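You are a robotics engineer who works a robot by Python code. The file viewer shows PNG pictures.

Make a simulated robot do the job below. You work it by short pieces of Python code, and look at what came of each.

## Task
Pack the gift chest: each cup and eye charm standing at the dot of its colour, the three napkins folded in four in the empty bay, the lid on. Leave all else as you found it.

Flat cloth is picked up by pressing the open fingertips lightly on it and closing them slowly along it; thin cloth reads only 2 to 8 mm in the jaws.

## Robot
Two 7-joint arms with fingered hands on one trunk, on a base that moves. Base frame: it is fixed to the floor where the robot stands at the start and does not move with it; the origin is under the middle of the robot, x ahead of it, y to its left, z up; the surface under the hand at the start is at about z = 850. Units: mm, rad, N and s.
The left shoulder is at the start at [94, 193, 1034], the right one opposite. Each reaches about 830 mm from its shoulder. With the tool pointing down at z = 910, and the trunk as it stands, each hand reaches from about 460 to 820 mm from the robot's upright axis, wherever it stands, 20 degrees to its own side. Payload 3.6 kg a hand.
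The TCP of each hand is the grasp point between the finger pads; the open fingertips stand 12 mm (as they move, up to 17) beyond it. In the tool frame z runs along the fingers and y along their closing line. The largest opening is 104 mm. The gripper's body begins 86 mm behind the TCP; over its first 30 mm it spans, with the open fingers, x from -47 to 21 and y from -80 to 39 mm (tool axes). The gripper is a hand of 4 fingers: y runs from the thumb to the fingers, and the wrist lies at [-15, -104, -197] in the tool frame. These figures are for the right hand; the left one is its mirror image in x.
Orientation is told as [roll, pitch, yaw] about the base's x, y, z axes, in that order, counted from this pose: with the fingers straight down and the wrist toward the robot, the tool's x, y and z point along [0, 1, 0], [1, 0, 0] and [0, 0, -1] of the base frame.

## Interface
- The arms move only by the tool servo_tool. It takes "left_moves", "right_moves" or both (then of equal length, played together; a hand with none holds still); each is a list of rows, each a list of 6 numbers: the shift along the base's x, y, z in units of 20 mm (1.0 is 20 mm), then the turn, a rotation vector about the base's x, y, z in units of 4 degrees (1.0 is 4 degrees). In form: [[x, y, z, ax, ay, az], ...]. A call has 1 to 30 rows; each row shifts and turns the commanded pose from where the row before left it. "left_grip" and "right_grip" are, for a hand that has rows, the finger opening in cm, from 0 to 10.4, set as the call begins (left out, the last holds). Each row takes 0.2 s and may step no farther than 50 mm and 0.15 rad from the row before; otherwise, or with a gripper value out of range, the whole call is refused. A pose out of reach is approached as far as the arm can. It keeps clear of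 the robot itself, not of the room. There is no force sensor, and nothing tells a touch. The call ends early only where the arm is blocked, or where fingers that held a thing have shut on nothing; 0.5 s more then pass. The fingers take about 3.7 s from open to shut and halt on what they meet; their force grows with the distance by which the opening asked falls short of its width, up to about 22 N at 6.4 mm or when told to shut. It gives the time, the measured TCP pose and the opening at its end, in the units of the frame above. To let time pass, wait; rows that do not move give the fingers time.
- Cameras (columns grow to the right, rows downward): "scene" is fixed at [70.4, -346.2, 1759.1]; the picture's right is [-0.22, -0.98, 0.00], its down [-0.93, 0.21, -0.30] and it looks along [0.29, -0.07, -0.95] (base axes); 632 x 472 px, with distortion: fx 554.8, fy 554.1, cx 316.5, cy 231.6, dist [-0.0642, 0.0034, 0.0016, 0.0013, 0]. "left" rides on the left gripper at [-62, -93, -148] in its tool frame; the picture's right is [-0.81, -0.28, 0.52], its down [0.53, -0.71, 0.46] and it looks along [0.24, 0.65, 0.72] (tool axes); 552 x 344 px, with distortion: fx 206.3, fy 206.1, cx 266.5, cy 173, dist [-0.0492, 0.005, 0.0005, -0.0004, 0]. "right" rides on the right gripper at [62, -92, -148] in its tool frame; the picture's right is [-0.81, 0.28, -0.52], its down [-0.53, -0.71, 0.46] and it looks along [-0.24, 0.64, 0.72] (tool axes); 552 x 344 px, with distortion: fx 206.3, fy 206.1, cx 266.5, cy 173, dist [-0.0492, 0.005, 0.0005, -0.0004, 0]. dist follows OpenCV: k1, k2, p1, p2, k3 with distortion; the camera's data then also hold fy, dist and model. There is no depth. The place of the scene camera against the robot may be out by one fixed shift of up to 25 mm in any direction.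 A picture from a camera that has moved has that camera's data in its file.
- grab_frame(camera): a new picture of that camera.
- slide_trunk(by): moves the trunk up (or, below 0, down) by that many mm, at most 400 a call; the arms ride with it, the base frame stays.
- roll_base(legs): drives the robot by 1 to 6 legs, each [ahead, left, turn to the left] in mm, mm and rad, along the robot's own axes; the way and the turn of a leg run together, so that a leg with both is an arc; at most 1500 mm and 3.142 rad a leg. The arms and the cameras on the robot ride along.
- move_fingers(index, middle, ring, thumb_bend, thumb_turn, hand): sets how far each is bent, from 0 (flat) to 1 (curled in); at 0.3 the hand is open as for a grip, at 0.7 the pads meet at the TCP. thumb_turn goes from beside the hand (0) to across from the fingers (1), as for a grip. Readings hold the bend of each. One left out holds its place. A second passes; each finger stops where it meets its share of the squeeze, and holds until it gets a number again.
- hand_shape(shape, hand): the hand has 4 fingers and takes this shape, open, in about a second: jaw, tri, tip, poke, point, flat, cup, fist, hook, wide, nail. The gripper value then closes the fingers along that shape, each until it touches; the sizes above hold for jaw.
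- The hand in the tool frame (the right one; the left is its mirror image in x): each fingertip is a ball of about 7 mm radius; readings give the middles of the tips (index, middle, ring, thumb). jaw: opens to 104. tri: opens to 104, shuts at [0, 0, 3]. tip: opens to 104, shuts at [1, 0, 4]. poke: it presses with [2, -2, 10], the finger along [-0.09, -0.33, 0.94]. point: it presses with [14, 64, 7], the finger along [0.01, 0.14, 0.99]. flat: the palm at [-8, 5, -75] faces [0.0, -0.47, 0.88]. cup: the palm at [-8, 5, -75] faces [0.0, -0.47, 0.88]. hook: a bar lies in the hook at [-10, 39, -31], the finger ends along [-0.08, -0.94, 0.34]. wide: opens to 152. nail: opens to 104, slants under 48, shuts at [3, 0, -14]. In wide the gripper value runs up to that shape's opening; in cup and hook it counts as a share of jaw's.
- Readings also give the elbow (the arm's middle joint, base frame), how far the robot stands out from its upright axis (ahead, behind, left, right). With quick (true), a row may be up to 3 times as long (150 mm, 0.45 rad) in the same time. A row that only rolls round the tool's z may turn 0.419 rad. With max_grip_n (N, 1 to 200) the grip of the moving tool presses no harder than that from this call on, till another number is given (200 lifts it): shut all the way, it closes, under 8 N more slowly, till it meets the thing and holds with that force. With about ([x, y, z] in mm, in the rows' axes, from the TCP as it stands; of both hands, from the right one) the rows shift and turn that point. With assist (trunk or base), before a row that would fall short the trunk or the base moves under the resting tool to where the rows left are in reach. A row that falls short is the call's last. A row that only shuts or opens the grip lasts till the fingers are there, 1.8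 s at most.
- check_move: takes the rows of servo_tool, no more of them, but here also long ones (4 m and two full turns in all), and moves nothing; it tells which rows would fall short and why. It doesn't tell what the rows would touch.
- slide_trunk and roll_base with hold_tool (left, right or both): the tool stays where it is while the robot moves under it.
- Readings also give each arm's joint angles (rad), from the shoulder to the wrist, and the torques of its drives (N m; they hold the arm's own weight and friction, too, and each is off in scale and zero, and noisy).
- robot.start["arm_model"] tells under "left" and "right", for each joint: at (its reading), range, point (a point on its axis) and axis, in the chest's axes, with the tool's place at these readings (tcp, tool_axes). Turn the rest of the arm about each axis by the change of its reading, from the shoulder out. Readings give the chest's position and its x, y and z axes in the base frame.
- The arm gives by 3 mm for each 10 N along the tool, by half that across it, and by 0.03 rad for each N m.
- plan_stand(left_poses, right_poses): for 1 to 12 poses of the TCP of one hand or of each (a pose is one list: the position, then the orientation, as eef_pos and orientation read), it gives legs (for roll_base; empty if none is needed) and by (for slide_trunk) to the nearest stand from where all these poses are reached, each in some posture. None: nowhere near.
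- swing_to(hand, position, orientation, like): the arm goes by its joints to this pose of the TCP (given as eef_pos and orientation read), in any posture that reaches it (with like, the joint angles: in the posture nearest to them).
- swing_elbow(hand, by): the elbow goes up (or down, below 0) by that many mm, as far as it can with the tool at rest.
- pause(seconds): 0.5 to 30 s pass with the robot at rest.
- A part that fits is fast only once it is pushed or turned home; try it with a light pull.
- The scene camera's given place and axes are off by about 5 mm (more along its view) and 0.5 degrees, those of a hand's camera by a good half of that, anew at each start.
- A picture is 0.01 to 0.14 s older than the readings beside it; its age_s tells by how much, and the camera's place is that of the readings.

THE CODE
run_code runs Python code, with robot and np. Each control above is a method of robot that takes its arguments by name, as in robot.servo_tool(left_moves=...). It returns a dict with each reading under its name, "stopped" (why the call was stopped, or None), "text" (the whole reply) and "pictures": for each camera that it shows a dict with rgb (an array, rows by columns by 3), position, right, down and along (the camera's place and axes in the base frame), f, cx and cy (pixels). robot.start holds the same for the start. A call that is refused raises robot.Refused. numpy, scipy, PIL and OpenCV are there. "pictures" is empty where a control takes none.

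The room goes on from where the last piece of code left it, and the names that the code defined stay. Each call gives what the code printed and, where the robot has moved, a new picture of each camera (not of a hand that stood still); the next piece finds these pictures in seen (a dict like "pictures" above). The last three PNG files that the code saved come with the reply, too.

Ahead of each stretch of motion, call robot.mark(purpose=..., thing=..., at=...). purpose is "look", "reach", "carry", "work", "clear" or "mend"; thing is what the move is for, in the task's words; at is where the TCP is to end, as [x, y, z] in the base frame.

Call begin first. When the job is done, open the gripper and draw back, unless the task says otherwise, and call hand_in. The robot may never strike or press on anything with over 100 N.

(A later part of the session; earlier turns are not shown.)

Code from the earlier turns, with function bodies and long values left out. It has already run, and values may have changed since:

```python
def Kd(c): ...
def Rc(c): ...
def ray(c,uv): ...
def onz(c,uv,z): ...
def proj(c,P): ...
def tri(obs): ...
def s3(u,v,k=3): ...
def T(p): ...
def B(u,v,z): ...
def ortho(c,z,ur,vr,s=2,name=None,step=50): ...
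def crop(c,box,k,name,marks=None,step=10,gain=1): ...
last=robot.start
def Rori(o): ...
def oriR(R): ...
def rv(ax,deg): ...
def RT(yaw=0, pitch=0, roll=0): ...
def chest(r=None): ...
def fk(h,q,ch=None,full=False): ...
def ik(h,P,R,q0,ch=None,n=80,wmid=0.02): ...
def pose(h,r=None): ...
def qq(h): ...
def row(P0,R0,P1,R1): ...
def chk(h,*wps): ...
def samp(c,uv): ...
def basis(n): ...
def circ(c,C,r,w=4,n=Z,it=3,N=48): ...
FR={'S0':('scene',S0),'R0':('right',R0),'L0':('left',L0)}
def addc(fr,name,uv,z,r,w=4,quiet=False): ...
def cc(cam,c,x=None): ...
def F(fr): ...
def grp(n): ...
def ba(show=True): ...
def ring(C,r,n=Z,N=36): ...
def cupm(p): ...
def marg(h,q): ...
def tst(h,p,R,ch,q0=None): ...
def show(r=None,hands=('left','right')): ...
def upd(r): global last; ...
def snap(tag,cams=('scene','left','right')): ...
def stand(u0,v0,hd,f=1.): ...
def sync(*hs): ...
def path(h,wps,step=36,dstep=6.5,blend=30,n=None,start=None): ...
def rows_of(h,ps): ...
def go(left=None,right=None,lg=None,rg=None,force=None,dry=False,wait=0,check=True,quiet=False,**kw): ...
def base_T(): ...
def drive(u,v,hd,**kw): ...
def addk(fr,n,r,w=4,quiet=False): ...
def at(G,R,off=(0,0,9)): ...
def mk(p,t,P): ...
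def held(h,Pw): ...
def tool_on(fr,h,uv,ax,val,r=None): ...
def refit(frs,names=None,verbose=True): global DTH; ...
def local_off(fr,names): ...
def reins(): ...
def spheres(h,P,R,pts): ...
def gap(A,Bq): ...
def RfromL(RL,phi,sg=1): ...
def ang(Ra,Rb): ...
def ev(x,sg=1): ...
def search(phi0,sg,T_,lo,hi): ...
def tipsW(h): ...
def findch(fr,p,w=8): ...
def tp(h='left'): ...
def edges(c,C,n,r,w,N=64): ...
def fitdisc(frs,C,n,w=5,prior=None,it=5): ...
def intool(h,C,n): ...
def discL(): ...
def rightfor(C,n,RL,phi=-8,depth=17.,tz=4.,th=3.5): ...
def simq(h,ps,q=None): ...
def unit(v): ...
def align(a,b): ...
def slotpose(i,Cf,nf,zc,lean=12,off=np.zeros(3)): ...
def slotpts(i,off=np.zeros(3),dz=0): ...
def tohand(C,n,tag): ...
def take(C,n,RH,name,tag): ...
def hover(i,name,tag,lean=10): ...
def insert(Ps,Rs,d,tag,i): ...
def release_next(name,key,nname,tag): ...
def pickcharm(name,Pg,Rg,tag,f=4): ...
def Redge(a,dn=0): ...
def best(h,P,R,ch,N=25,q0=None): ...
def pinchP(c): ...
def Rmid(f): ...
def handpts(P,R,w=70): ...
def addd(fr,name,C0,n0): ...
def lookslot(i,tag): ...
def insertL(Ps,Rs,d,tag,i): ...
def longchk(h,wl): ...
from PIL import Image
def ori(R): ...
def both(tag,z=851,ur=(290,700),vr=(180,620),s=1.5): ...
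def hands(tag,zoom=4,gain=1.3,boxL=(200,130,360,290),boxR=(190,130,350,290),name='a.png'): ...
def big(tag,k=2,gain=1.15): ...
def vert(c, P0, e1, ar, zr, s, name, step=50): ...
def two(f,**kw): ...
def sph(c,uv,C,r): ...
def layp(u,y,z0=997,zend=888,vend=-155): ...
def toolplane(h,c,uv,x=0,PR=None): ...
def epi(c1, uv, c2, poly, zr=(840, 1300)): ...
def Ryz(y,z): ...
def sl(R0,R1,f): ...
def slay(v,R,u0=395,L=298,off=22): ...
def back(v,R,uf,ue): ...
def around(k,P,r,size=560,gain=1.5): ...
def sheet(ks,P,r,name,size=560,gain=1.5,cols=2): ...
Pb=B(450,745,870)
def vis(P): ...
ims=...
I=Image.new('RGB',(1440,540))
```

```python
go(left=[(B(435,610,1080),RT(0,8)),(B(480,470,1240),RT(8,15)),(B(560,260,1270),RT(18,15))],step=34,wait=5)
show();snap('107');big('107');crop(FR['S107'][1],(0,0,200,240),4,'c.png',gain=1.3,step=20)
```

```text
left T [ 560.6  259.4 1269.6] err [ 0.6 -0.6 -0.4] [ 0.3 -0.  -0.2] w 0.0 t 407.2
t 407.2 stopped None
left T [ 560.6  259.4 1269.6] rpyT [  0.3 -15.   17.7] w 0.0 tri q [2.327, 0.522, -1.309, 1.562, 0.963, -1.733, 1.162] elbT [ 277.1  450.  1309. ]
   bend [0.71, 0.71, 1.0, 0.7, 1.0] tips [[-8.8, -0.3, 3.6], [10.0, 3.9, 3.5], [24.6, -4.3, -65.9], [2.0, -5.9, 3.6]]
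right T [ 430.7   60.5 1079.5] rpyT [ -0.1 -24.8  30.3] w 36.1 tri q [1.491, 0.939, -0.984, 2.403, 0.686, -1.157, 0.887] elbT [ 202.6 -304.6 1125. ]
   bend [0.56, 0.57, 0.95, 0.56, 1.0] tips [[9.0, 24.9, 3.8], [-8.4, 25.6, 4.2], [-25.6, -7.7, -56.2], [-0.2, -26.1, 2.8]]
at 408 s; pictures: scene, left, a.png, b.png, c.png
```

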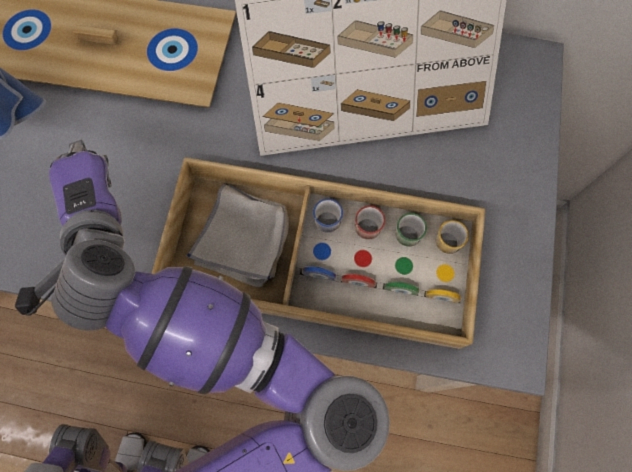

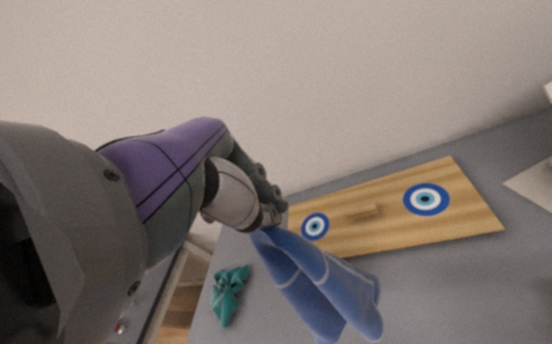

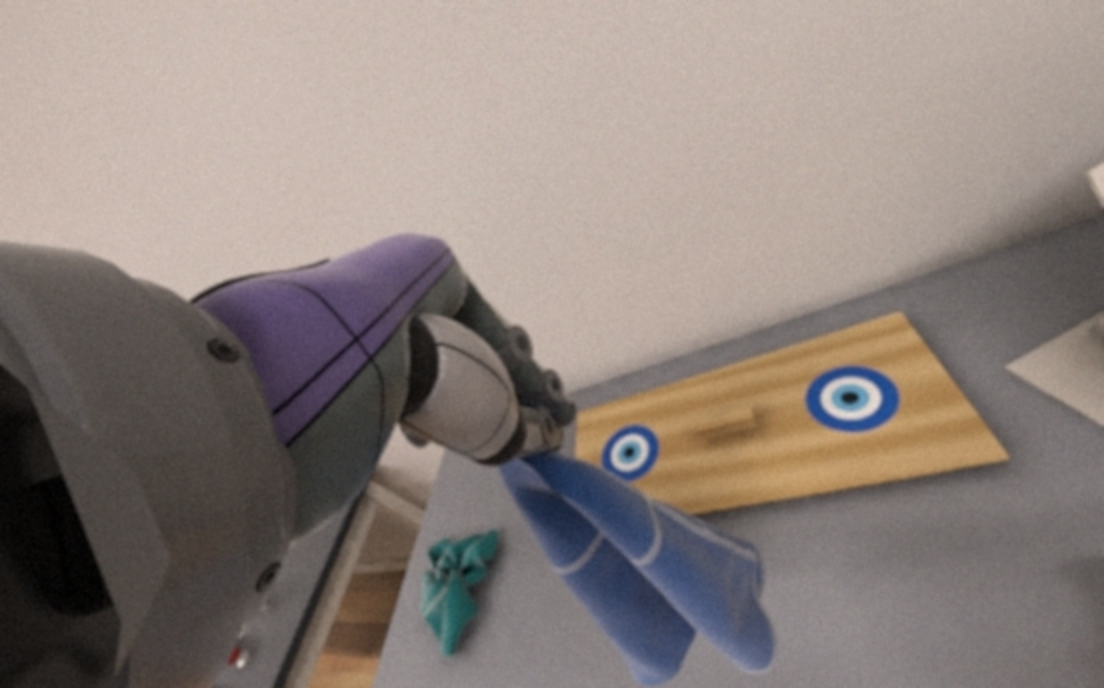

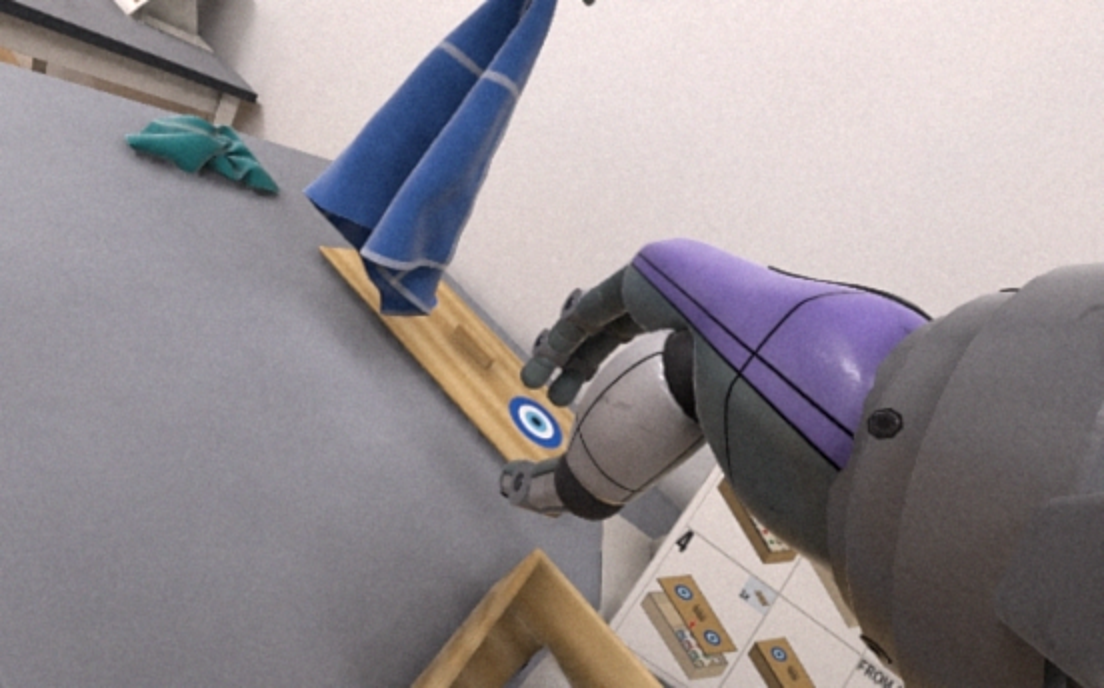

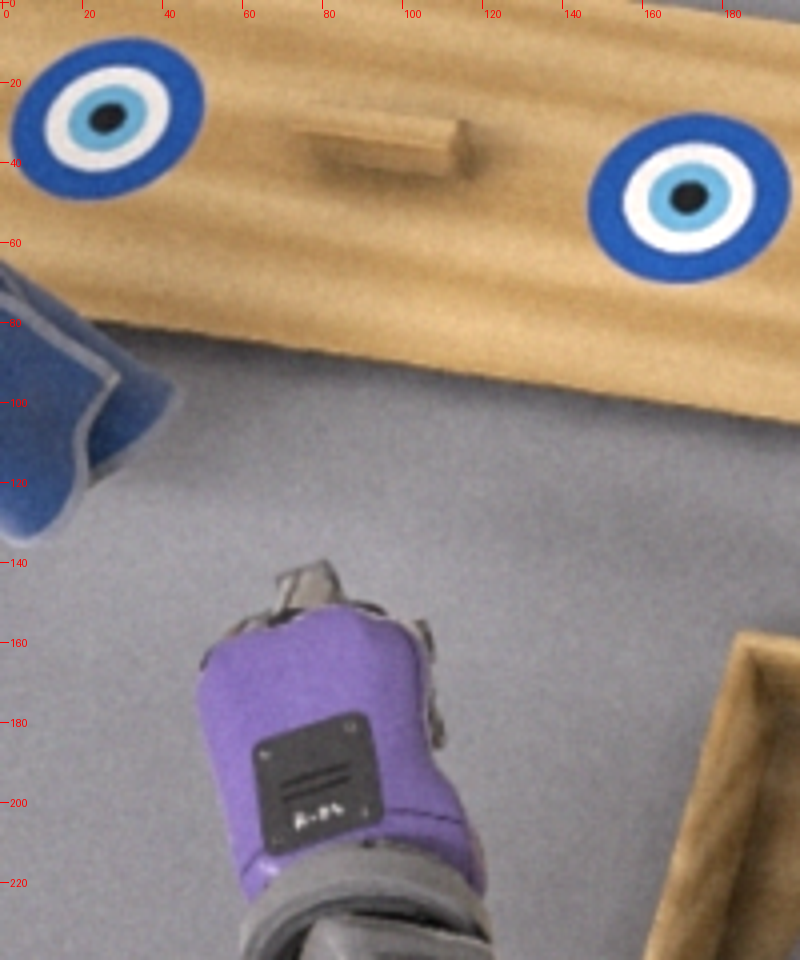

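```python
crop(FR['L107'][1],(240,200,400,344),7,'a.png',gain=1.6)
crop(FR['R107'][1],(140,0,300,170),6,'b.png',gain=1.4)
Lc,Rr,S=F('L107'),F('R107'),F('S107')
C,e=tri([(Lc,(379,274)),(Rr,(221,133)),(S,(28.5,93.5))]);print('C',T(C),e,np.linalg.norm(C-pose('left')[0]))
```

```text
C [ 574.   226.5 1036.9] [4.1, 3.9, 0.9] 235.42949131282893
at 408 s; pictures: a.png, b.png
```

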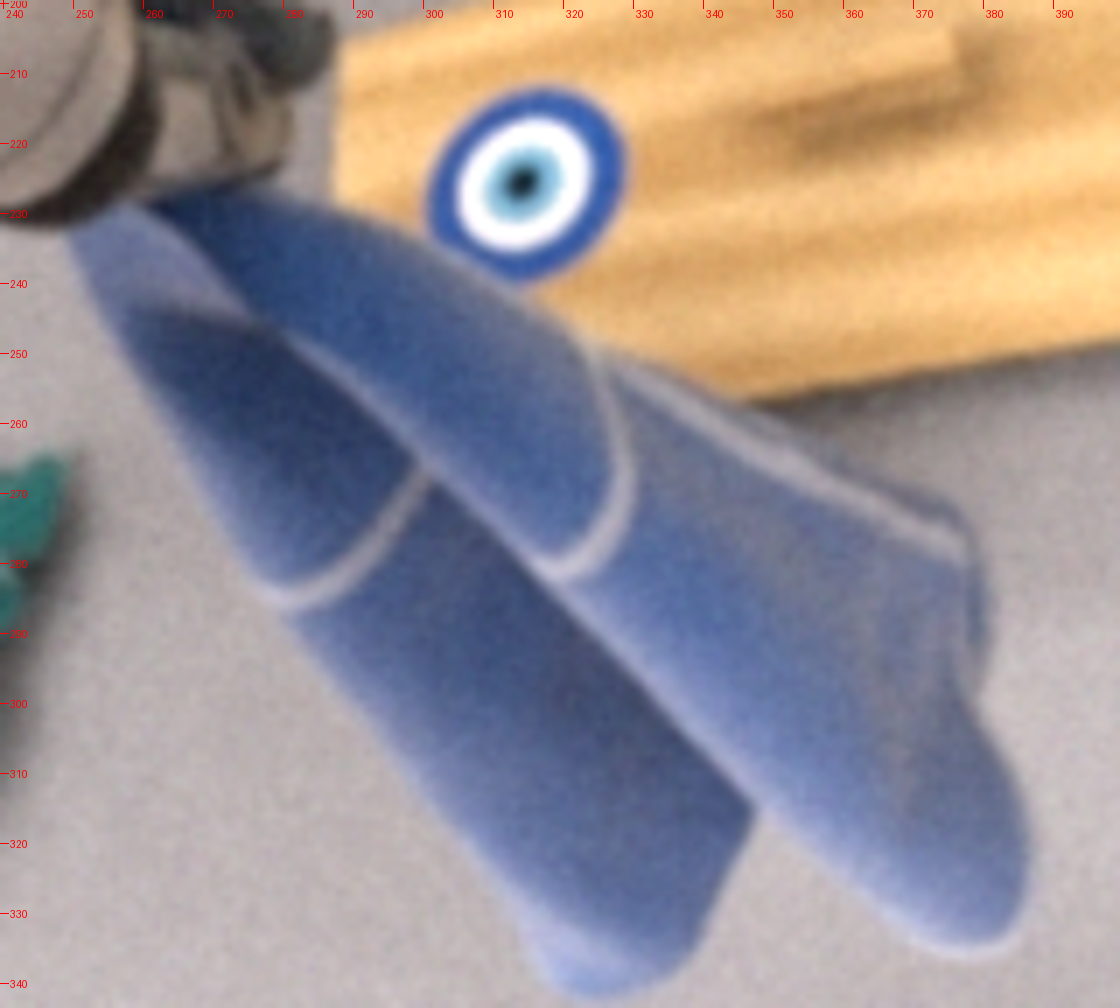

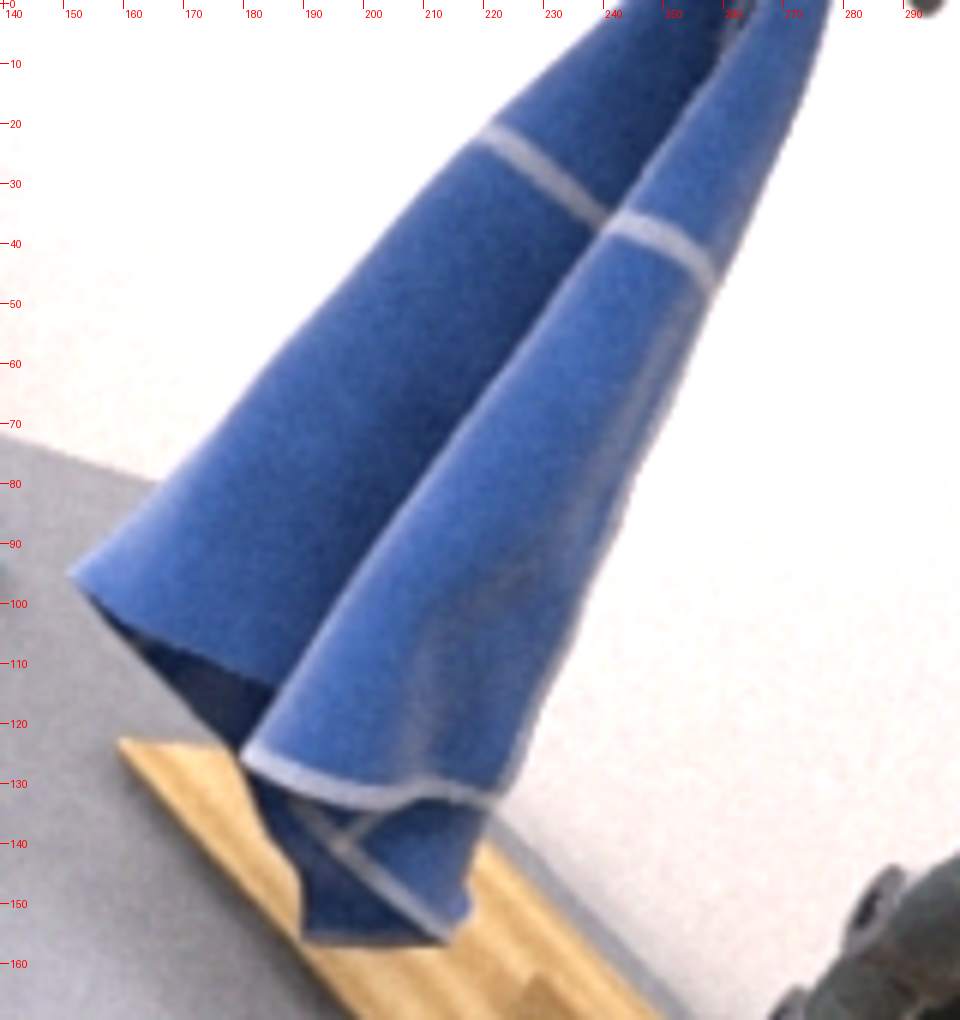

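```python
C,e=tri([(Lc,(377,279)),(Rr,(222,133)),(S,(28.5,93.5))]);print('C',T(C),e)
p,e=tri([(Lc,(325,252)),(Rr,(259,47))]);print('mid',T(p),e,np.linalg.norm(p-C),np.linalg.norm(p-pose('left')[0]))
p,e=tri([(Lc,(378,336)),(Rr,(180,126)),(S,(6,135))]);print('lobe',T(p),e)
p,e=tri([(Lc,(381,288)),(Rr,(215,156)),(S,(43,98))]);print('tube',T(p),e)
zr_=unit(B(0.25,0.8,-0.55));Rg2=Ryz(B(1,-0.3,0),zr_)
wl=[(B(560,230,1270),RT(-75,15))]
Gp=B(530,232,1050)
wr=[(Gp-zr_*110,Rg2)]
print(simq('left',path('left',wl))[-1],simq('right',path('right',wr+[(Gp,Rg2)]))[-1])
go(left=wl,right=wr,dry=True)
```

```text
C [ 571.2  226.8 1038.1] [0.8, 2.1, 2.0]
mid [ 553.5  245.6 1185.3] [0.7, 0.6] 149.4991778092425 85.68148904271857
lobe [ 500.2  243.6 1029.9] [2.3, 6.1, 4.0]
tube [582.1 227.9 990.8] [6.7, 2.3, 6.1]
([2.14, 0.41, -0.84, 0.82, 1.81, -1.62, -0.75], np.float64(0.0), [300.0, 423.0, 1271.0]) ([1.25, 0.28, -0.88, 1.86, 0.3, -1.14, 1.78], np.float64(0.0), [253.0, -130.0, 1017.0])
16 rows: every row is in reach
left fingertips at the last pose, as now bent (base frame): [[597.0, -11.0, 1267.0], [615.0, -18.0, 1267.0], [634.0, 5.0, 1332.0], [609.0, -7.0, 1265.0]]
right fingertips at the last pose, as now bent (base frame): [[544.0, -77.0, 1116.0], [538.0, -84.0, 1101.0], [475.0, -108.0, 1120.0], [502.0, -48.0, 1108.0]]
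at 410 s; pictures: scene
```

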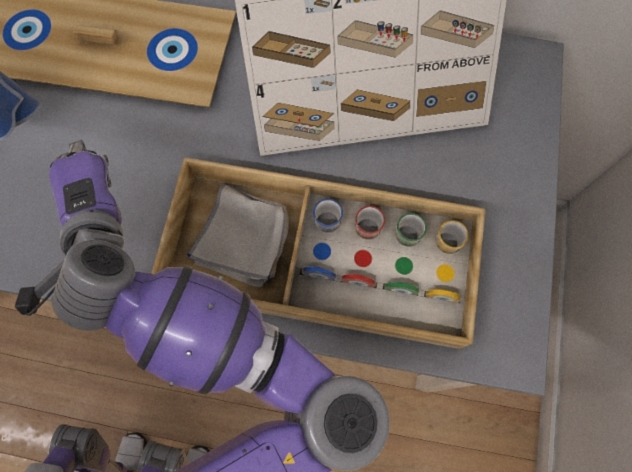

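```python
mk('reach','blue napkin',Gp)
go(left=wl,right=wr,wait=5,rg=26)
show();snap('108');big('108');crop(FR['S108'][1],(0,0,160,200),5,'c.png',gain=1.4,step=20)
```

```text
left T [ 560.4  229.3 1269.8] err [ 0.4 -0.7 -0.2] [0.3 0.1 0.2] w 0.0 t 414.8
right T [ 504.   144.9 1109.6] err [ 1.4  0.7 -0.7] [-0.2  0.2  0.3] w 24.4 t 414.8
t 414.8 stopped None
left T [ 560.4  229.3 1269.8] rpyT [ -0.2 -14.7 -74.8] w 0.0 tri q [2.161, 0.417, -0.906, 0.815, 1.861, -1.593, -0.754] elbT [ 297.6  425.2 1276. ]
   bend [0.71, 0.71, 1.0, 0.7, 1.0] tips [[-8.9, -0.9, 2.8], [10.2, 3.5, 4.4], [24.6, -4.3, -65.9], [2.0, -5.9, 3.6]]
right T [ 504.   144.9 1109.6] rpyT [ 56.5  -0.3 -16.9] w 24.4 tri q [1.306, 0.532, -0.752, 2.107, 0.56, -1.244, 1.761] elbT [ 244.3 -207.  1048. ]
   bend [0.6, 0.6, 0.95, 0.61, 1.0] tips [[9.7, 20.3, 4.4], [-9.6, 20.3, 4.0], [-25.6, -7.7, -56.2], [-0.6, -20.8, 3.1]]
at 415 s; pictures: scene, right, left, a.png, b.png, c.png
```

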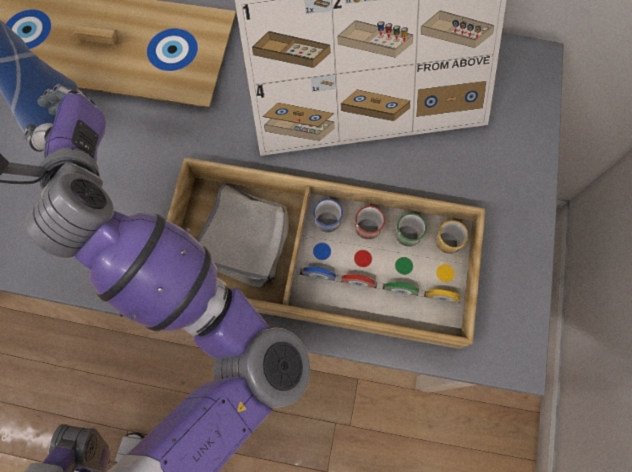

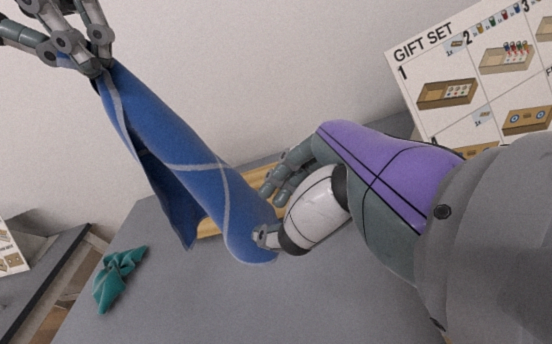

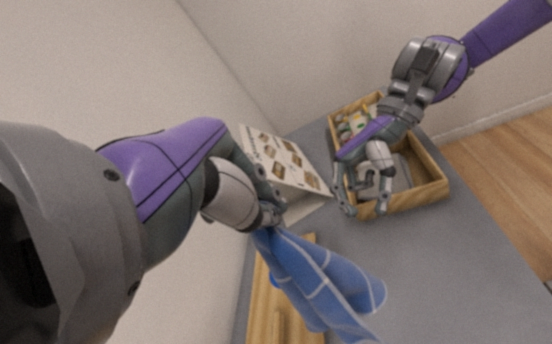

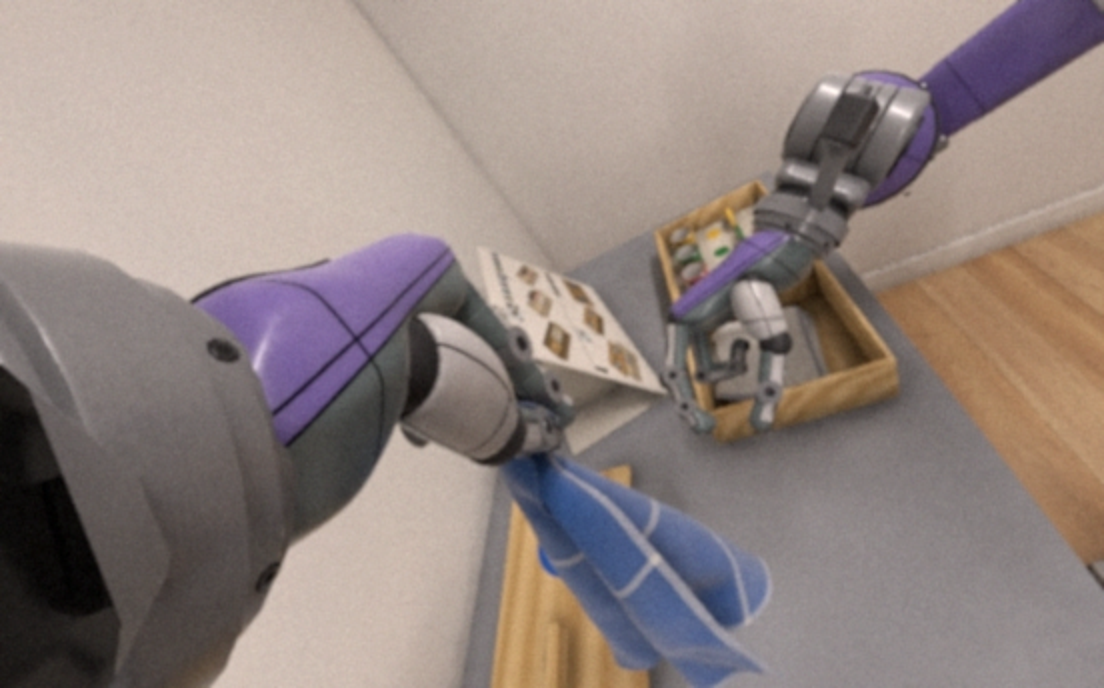

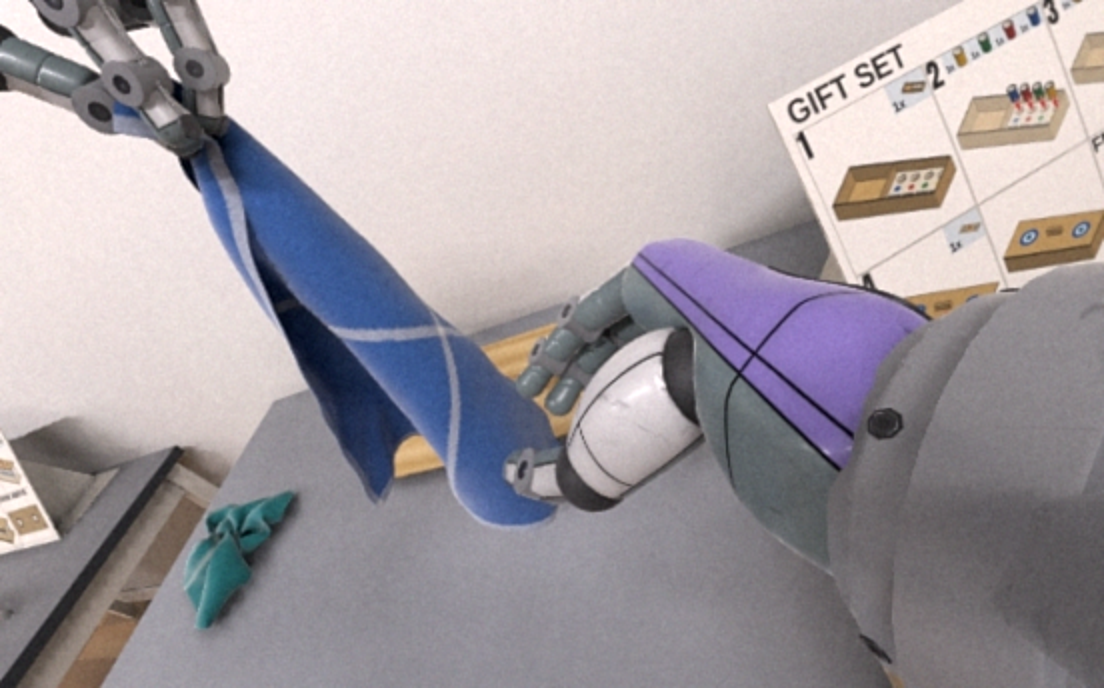

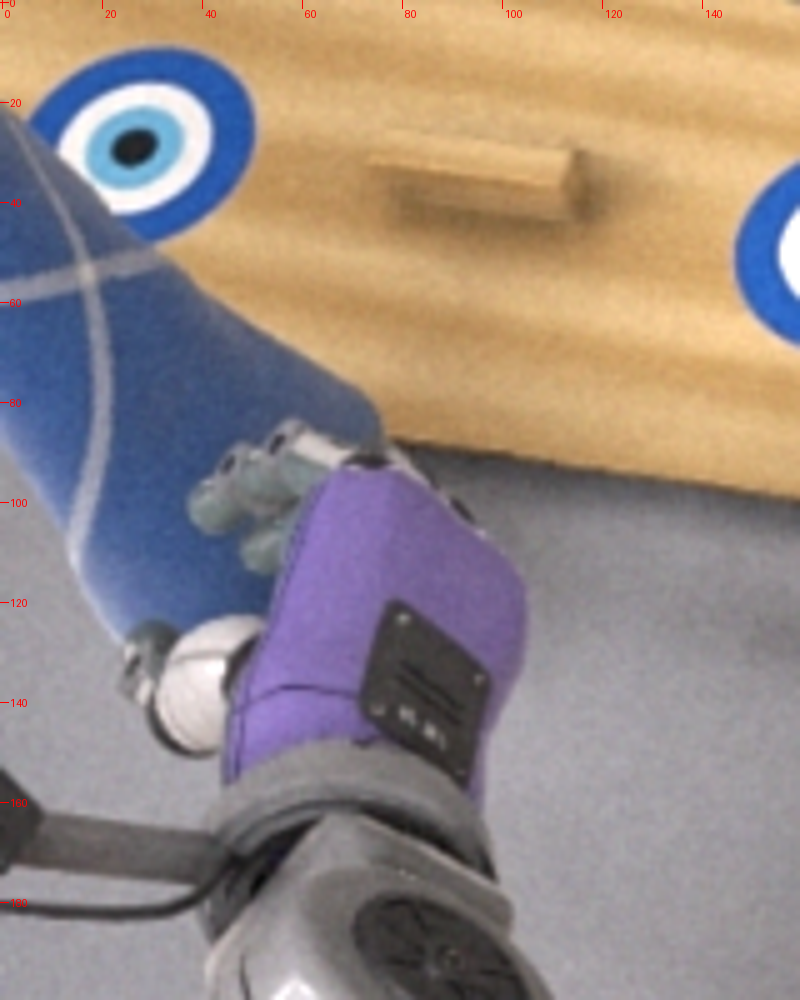

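```python
snap('109')
crop(FR['L109'][1],(240,200,400,344),7,'a.png',gain=1.5)
crop(FR['R109'][1],(70,30,290,280),4,'b.png',gain=1.5)
Lc,Rr,S=F('L109'),F('R109'),F('S109')
C,e=tri([(Lc,(385,337)),(Rr,(190,251))]);print('C',T(C),e,np.linalg.norm(C-pose('left')[0]))
p,e=tri([(Lc,(327,280)),(Rr,(137,157))]);print('mid',T(p),e)
```

```text
C [ 532.3  292.5 1038.6] [1.0, 0.8] 241.31630647500253
mid [ 551.8  261.3 1181.6] [3.7, 3.3]
at 417 s; pictures: a.png, b.png
```

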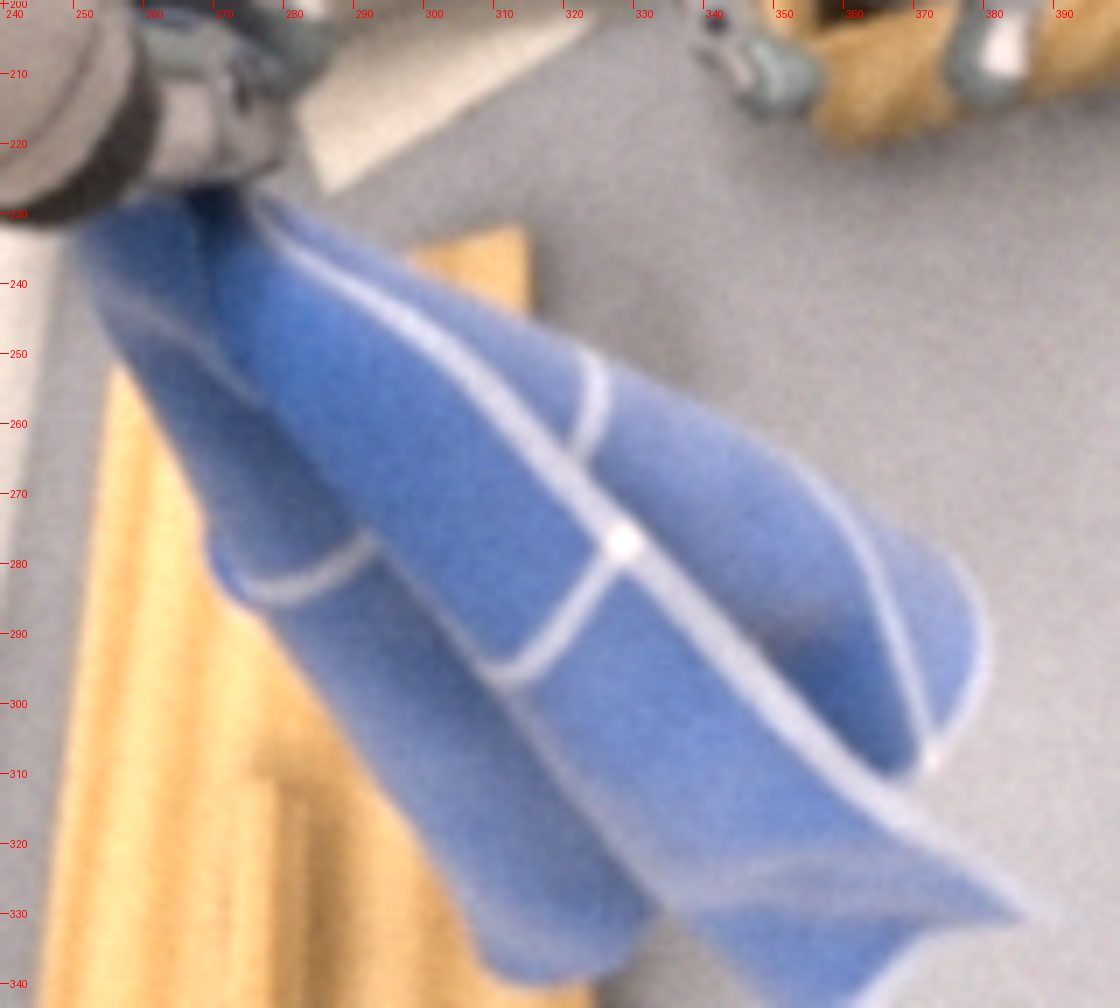

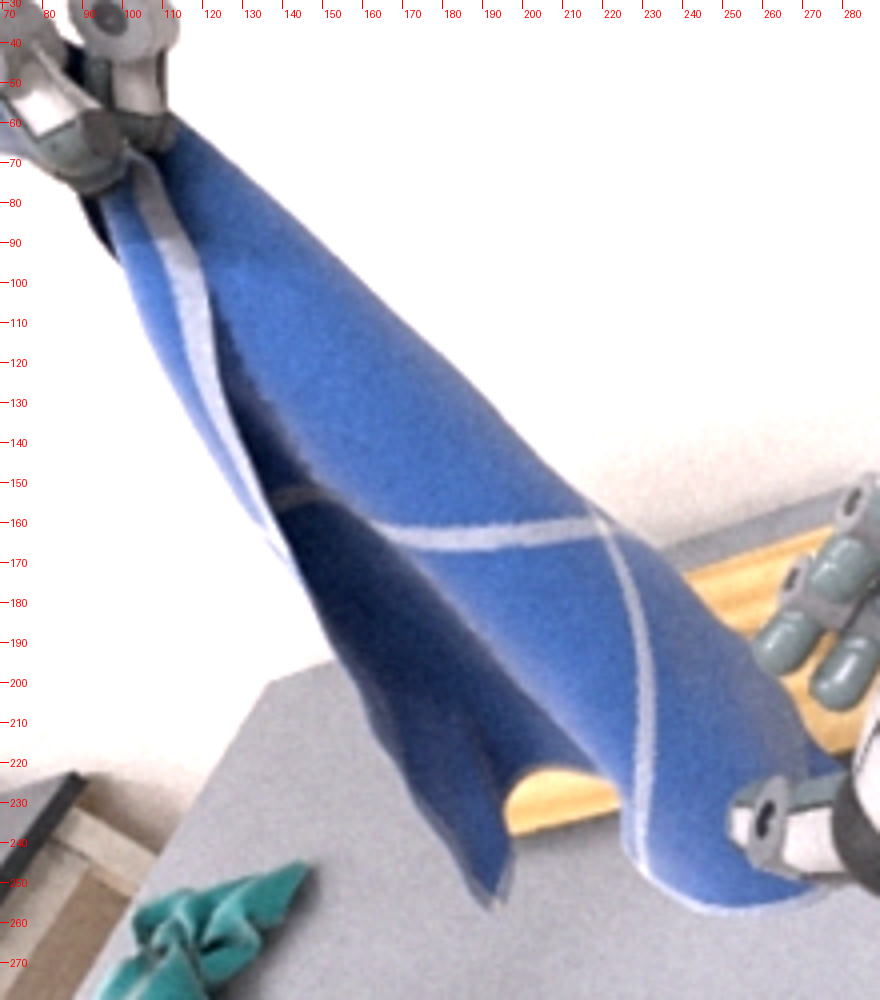

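```python
upd(robot.pause(seconds=4))
snap('110');import time;time.sleep(0.4);snap('111',['left'])
a=FR['L110'][1]['rgb'].astype(float);b=FR['L111'][1]['rgb'].astype(float)
print(np.abs(a-b)[230:344,250:400].mean(),np.abs(a-b)[0:100,0:200].mean())
crop(FR['L110'][1],(240,200,400,344),7,'a.png',gain=1.5)
crop(FR['R110'][1],(70,30,290,280),4,'b.png',gain=1.5)
crop(FR['L111'][1],(240,200,400,344),7,'c.png',gain=1.5)
```

```text
3.1735282651072123 2.80225
at 422 s; pictures: scene, a.png, b.png, c.png
```

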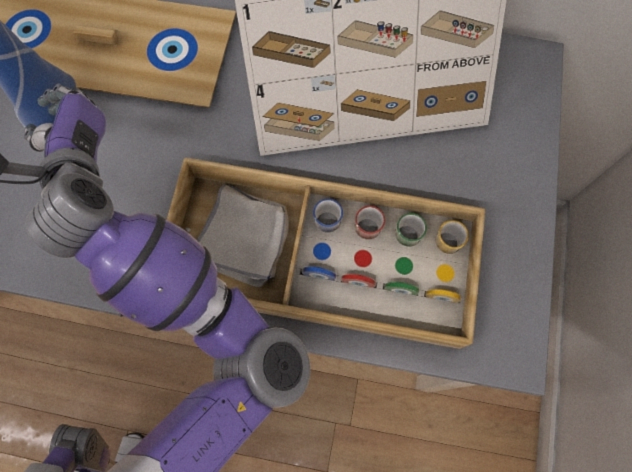

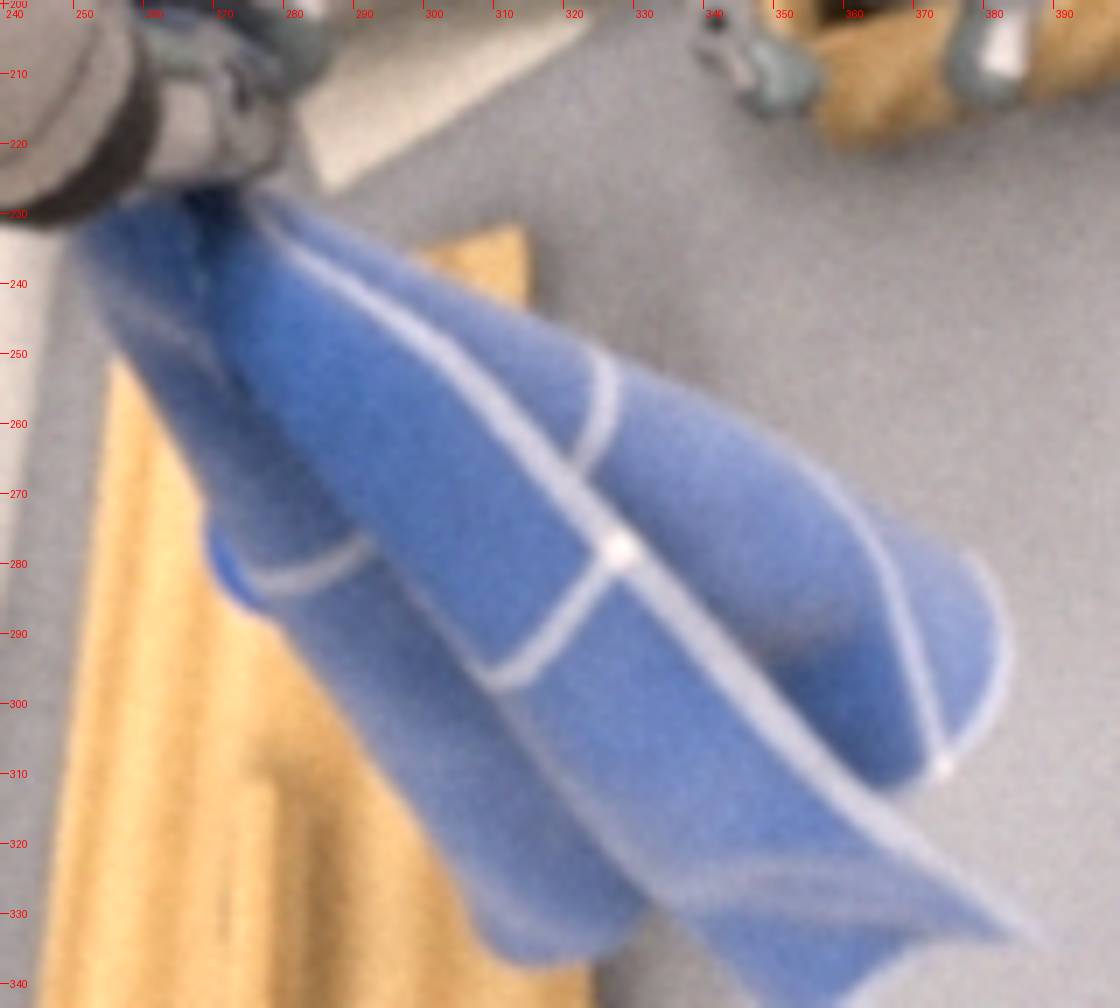

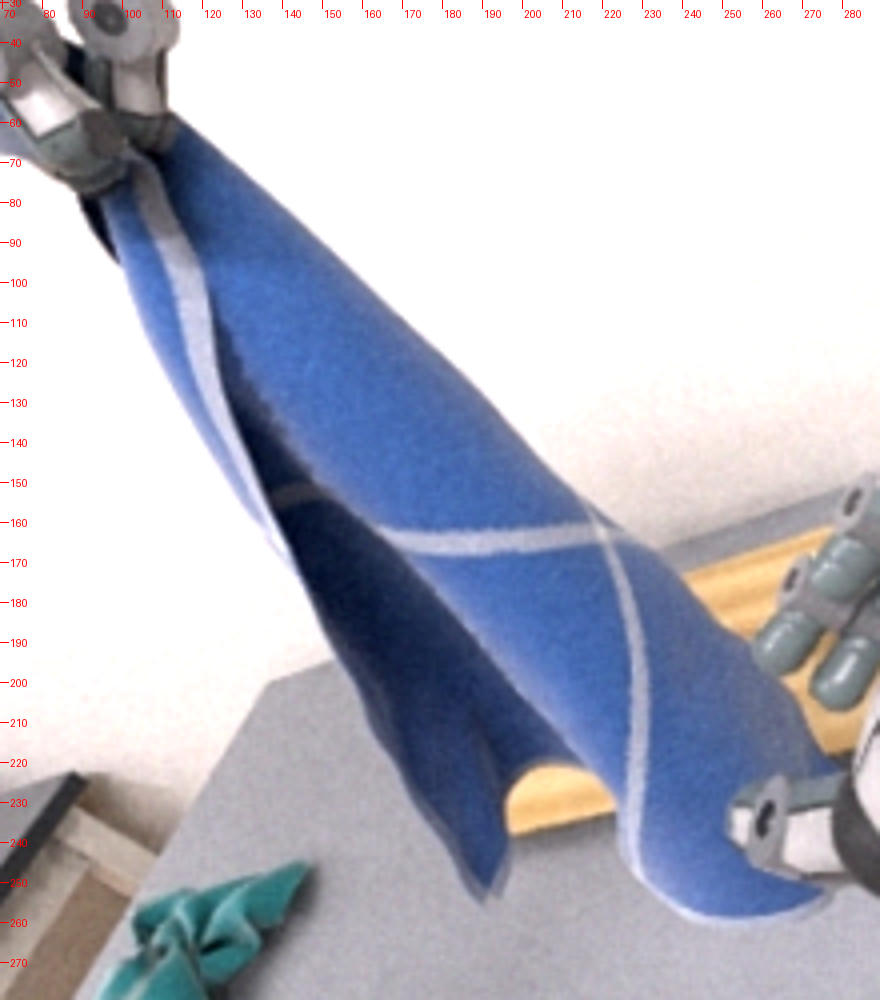

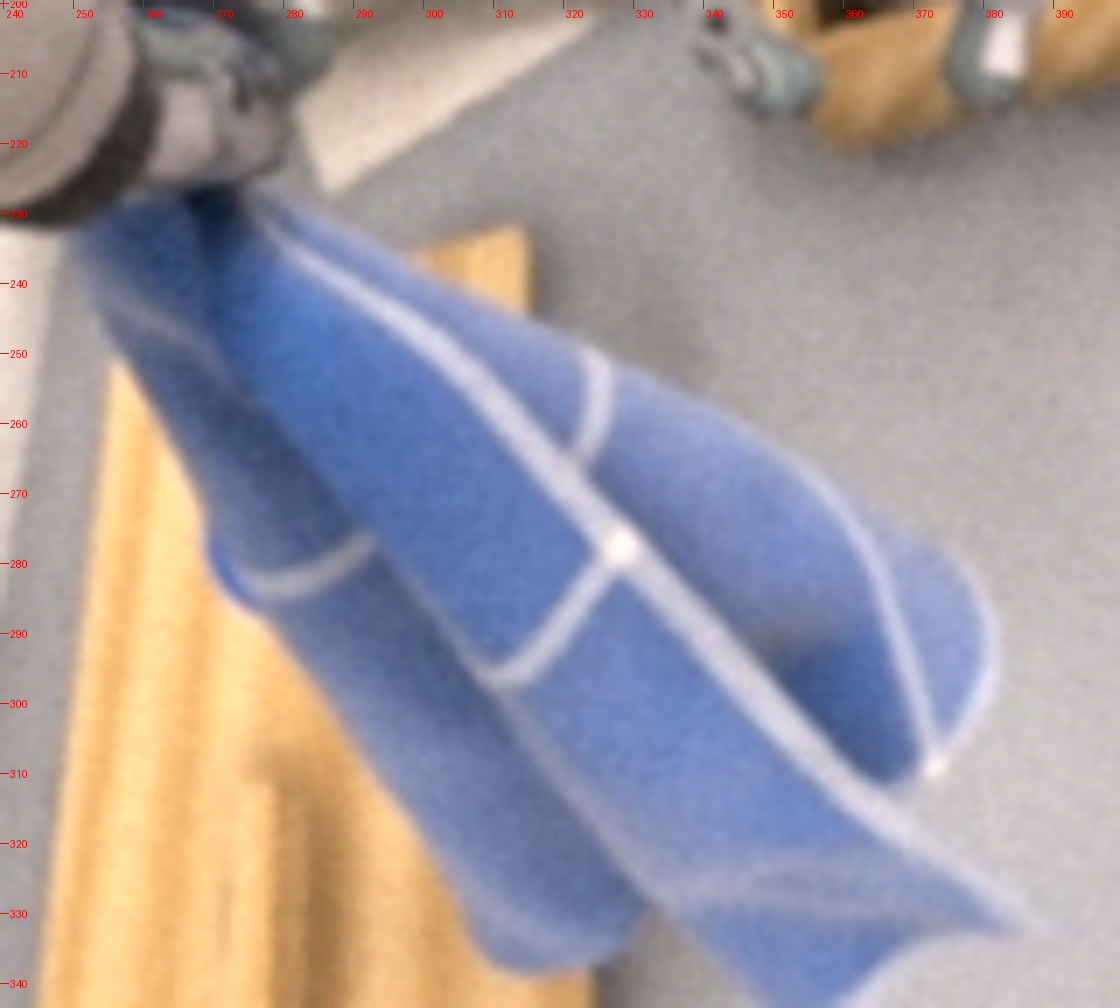

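```python
Lc,Rr=F('L110'),F('R110')
C,e=tri([(Lc,(388,335)),(Rr,(190.5,255))]);print('C',T(C),e)
for uv in ((373,334),(364,339),(359,344)):
    P,e,q=epi(Lc,uv,Rr,[(190,255),(197,245),(197,236),(196,228),(205,220),(222,224)],zr=(980,1100));print('bottom',T(P),e,q)
for uv in ((375,323),(362,311),(345,295)):
    P,e,q=epi(Lc,uv,Rr,[(190,255),(177,232),(166,217),(160,203),(152,190),(142,170)],zr=(1000,1200));print('up',T(P),e,q)
p,e=tri([(Lc,(374,309)),(Rr,(229,248))]);print('tube dot',T(p),e)
```

```text
C [ 527.6  290.7 1037.2] [1.8, 1.5]
bottom [ 547.9  288.1 1036. ] 0.2 [196.8 240.7]
bottom [ 561.3  293.1 1034.3] 0.2 [196.9 234. ]
bottom [ 569.7  298.3 1031.8] 0.2 [196.5 230.8]
up [ 533.6  283.3 1078.2] 0.2 [177.6 233.4]
up [ 537.9  277.2 1111.7] 0.2 [164.7 214.5]
up [ 544.1  268.6 1145.5] 0.1 [152.2 190.4]
tube dot [ 545.7  251.9 1004.1] [0.2, 0.2]
at 422 s; pictures: none, as the robot has not moved
```

```python
zr_=unit(B(0.05,0.82,-0.57));Rg2=Ryz(B(1,-0.05,0),zr_)
Gp=B(515,236,1052)
mk('reach','blue napkin',Gp)
go(left=[(B(575,250,1270),RT(15,15))],right=[(Gp-zr_*85,Rg2)],dstep=4.5,wait=6,rg=34)
upd(robot.pause(seconds=2))
show();snap('112');big('112');crop(FR['S112'][1],(0,0,160,200),5,'c.png',gain=1.4,step=20)
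```

```text
left T [ 576.9  249.6 1269.2] err [ 1.9 -0.4 -0.8] [0.  0.2 0.3] w 0.0 t 427.5
right T [ 512.5  166.1 1099.8] err [ 1.7 -0.2 -0.7] [-0.1  0.   0.2] w 32.0 t 427.5
t 429.5 stopped None
left T [ 576.9  249.6 1269.2] rpyT [  0.  -14.8  15.3] w 0.0 tri q [2.32, 0.49, -1.318, 1.491, 0.967, -1.667, 1.114] elbT [ 281.   440.9 1309. ]
   bend [0.71, 0.71, 1.0, 0.7, 1.0] tips [[-8.6, -0.5, 2.6], [9.8, 1.7, 4.2], [24.6, -4.3, -65.9], [2.0, -5.9, 3.6]]
right T [ 512.4  166.1 1099.9] rpyT [55.2 -0.3 -3.1] w 32.0 tri q [1.356, 0.527, -0.775, 1.929, 0.845, -1.054, 1.454] elbT [ 252.4 -205.7 1060. ]
   bend [0.57, 0.57, 0.95, 0.58, 1.0] tips [[8.7, 24.1, 4.2], [-9.0, 24.2, 4.2], [-25.6, -7.7, -56.2], [-0.7, -24.8, 2.7]]
at 430 s; pictures: scene, right, left, a.png, b.png, c.png
```

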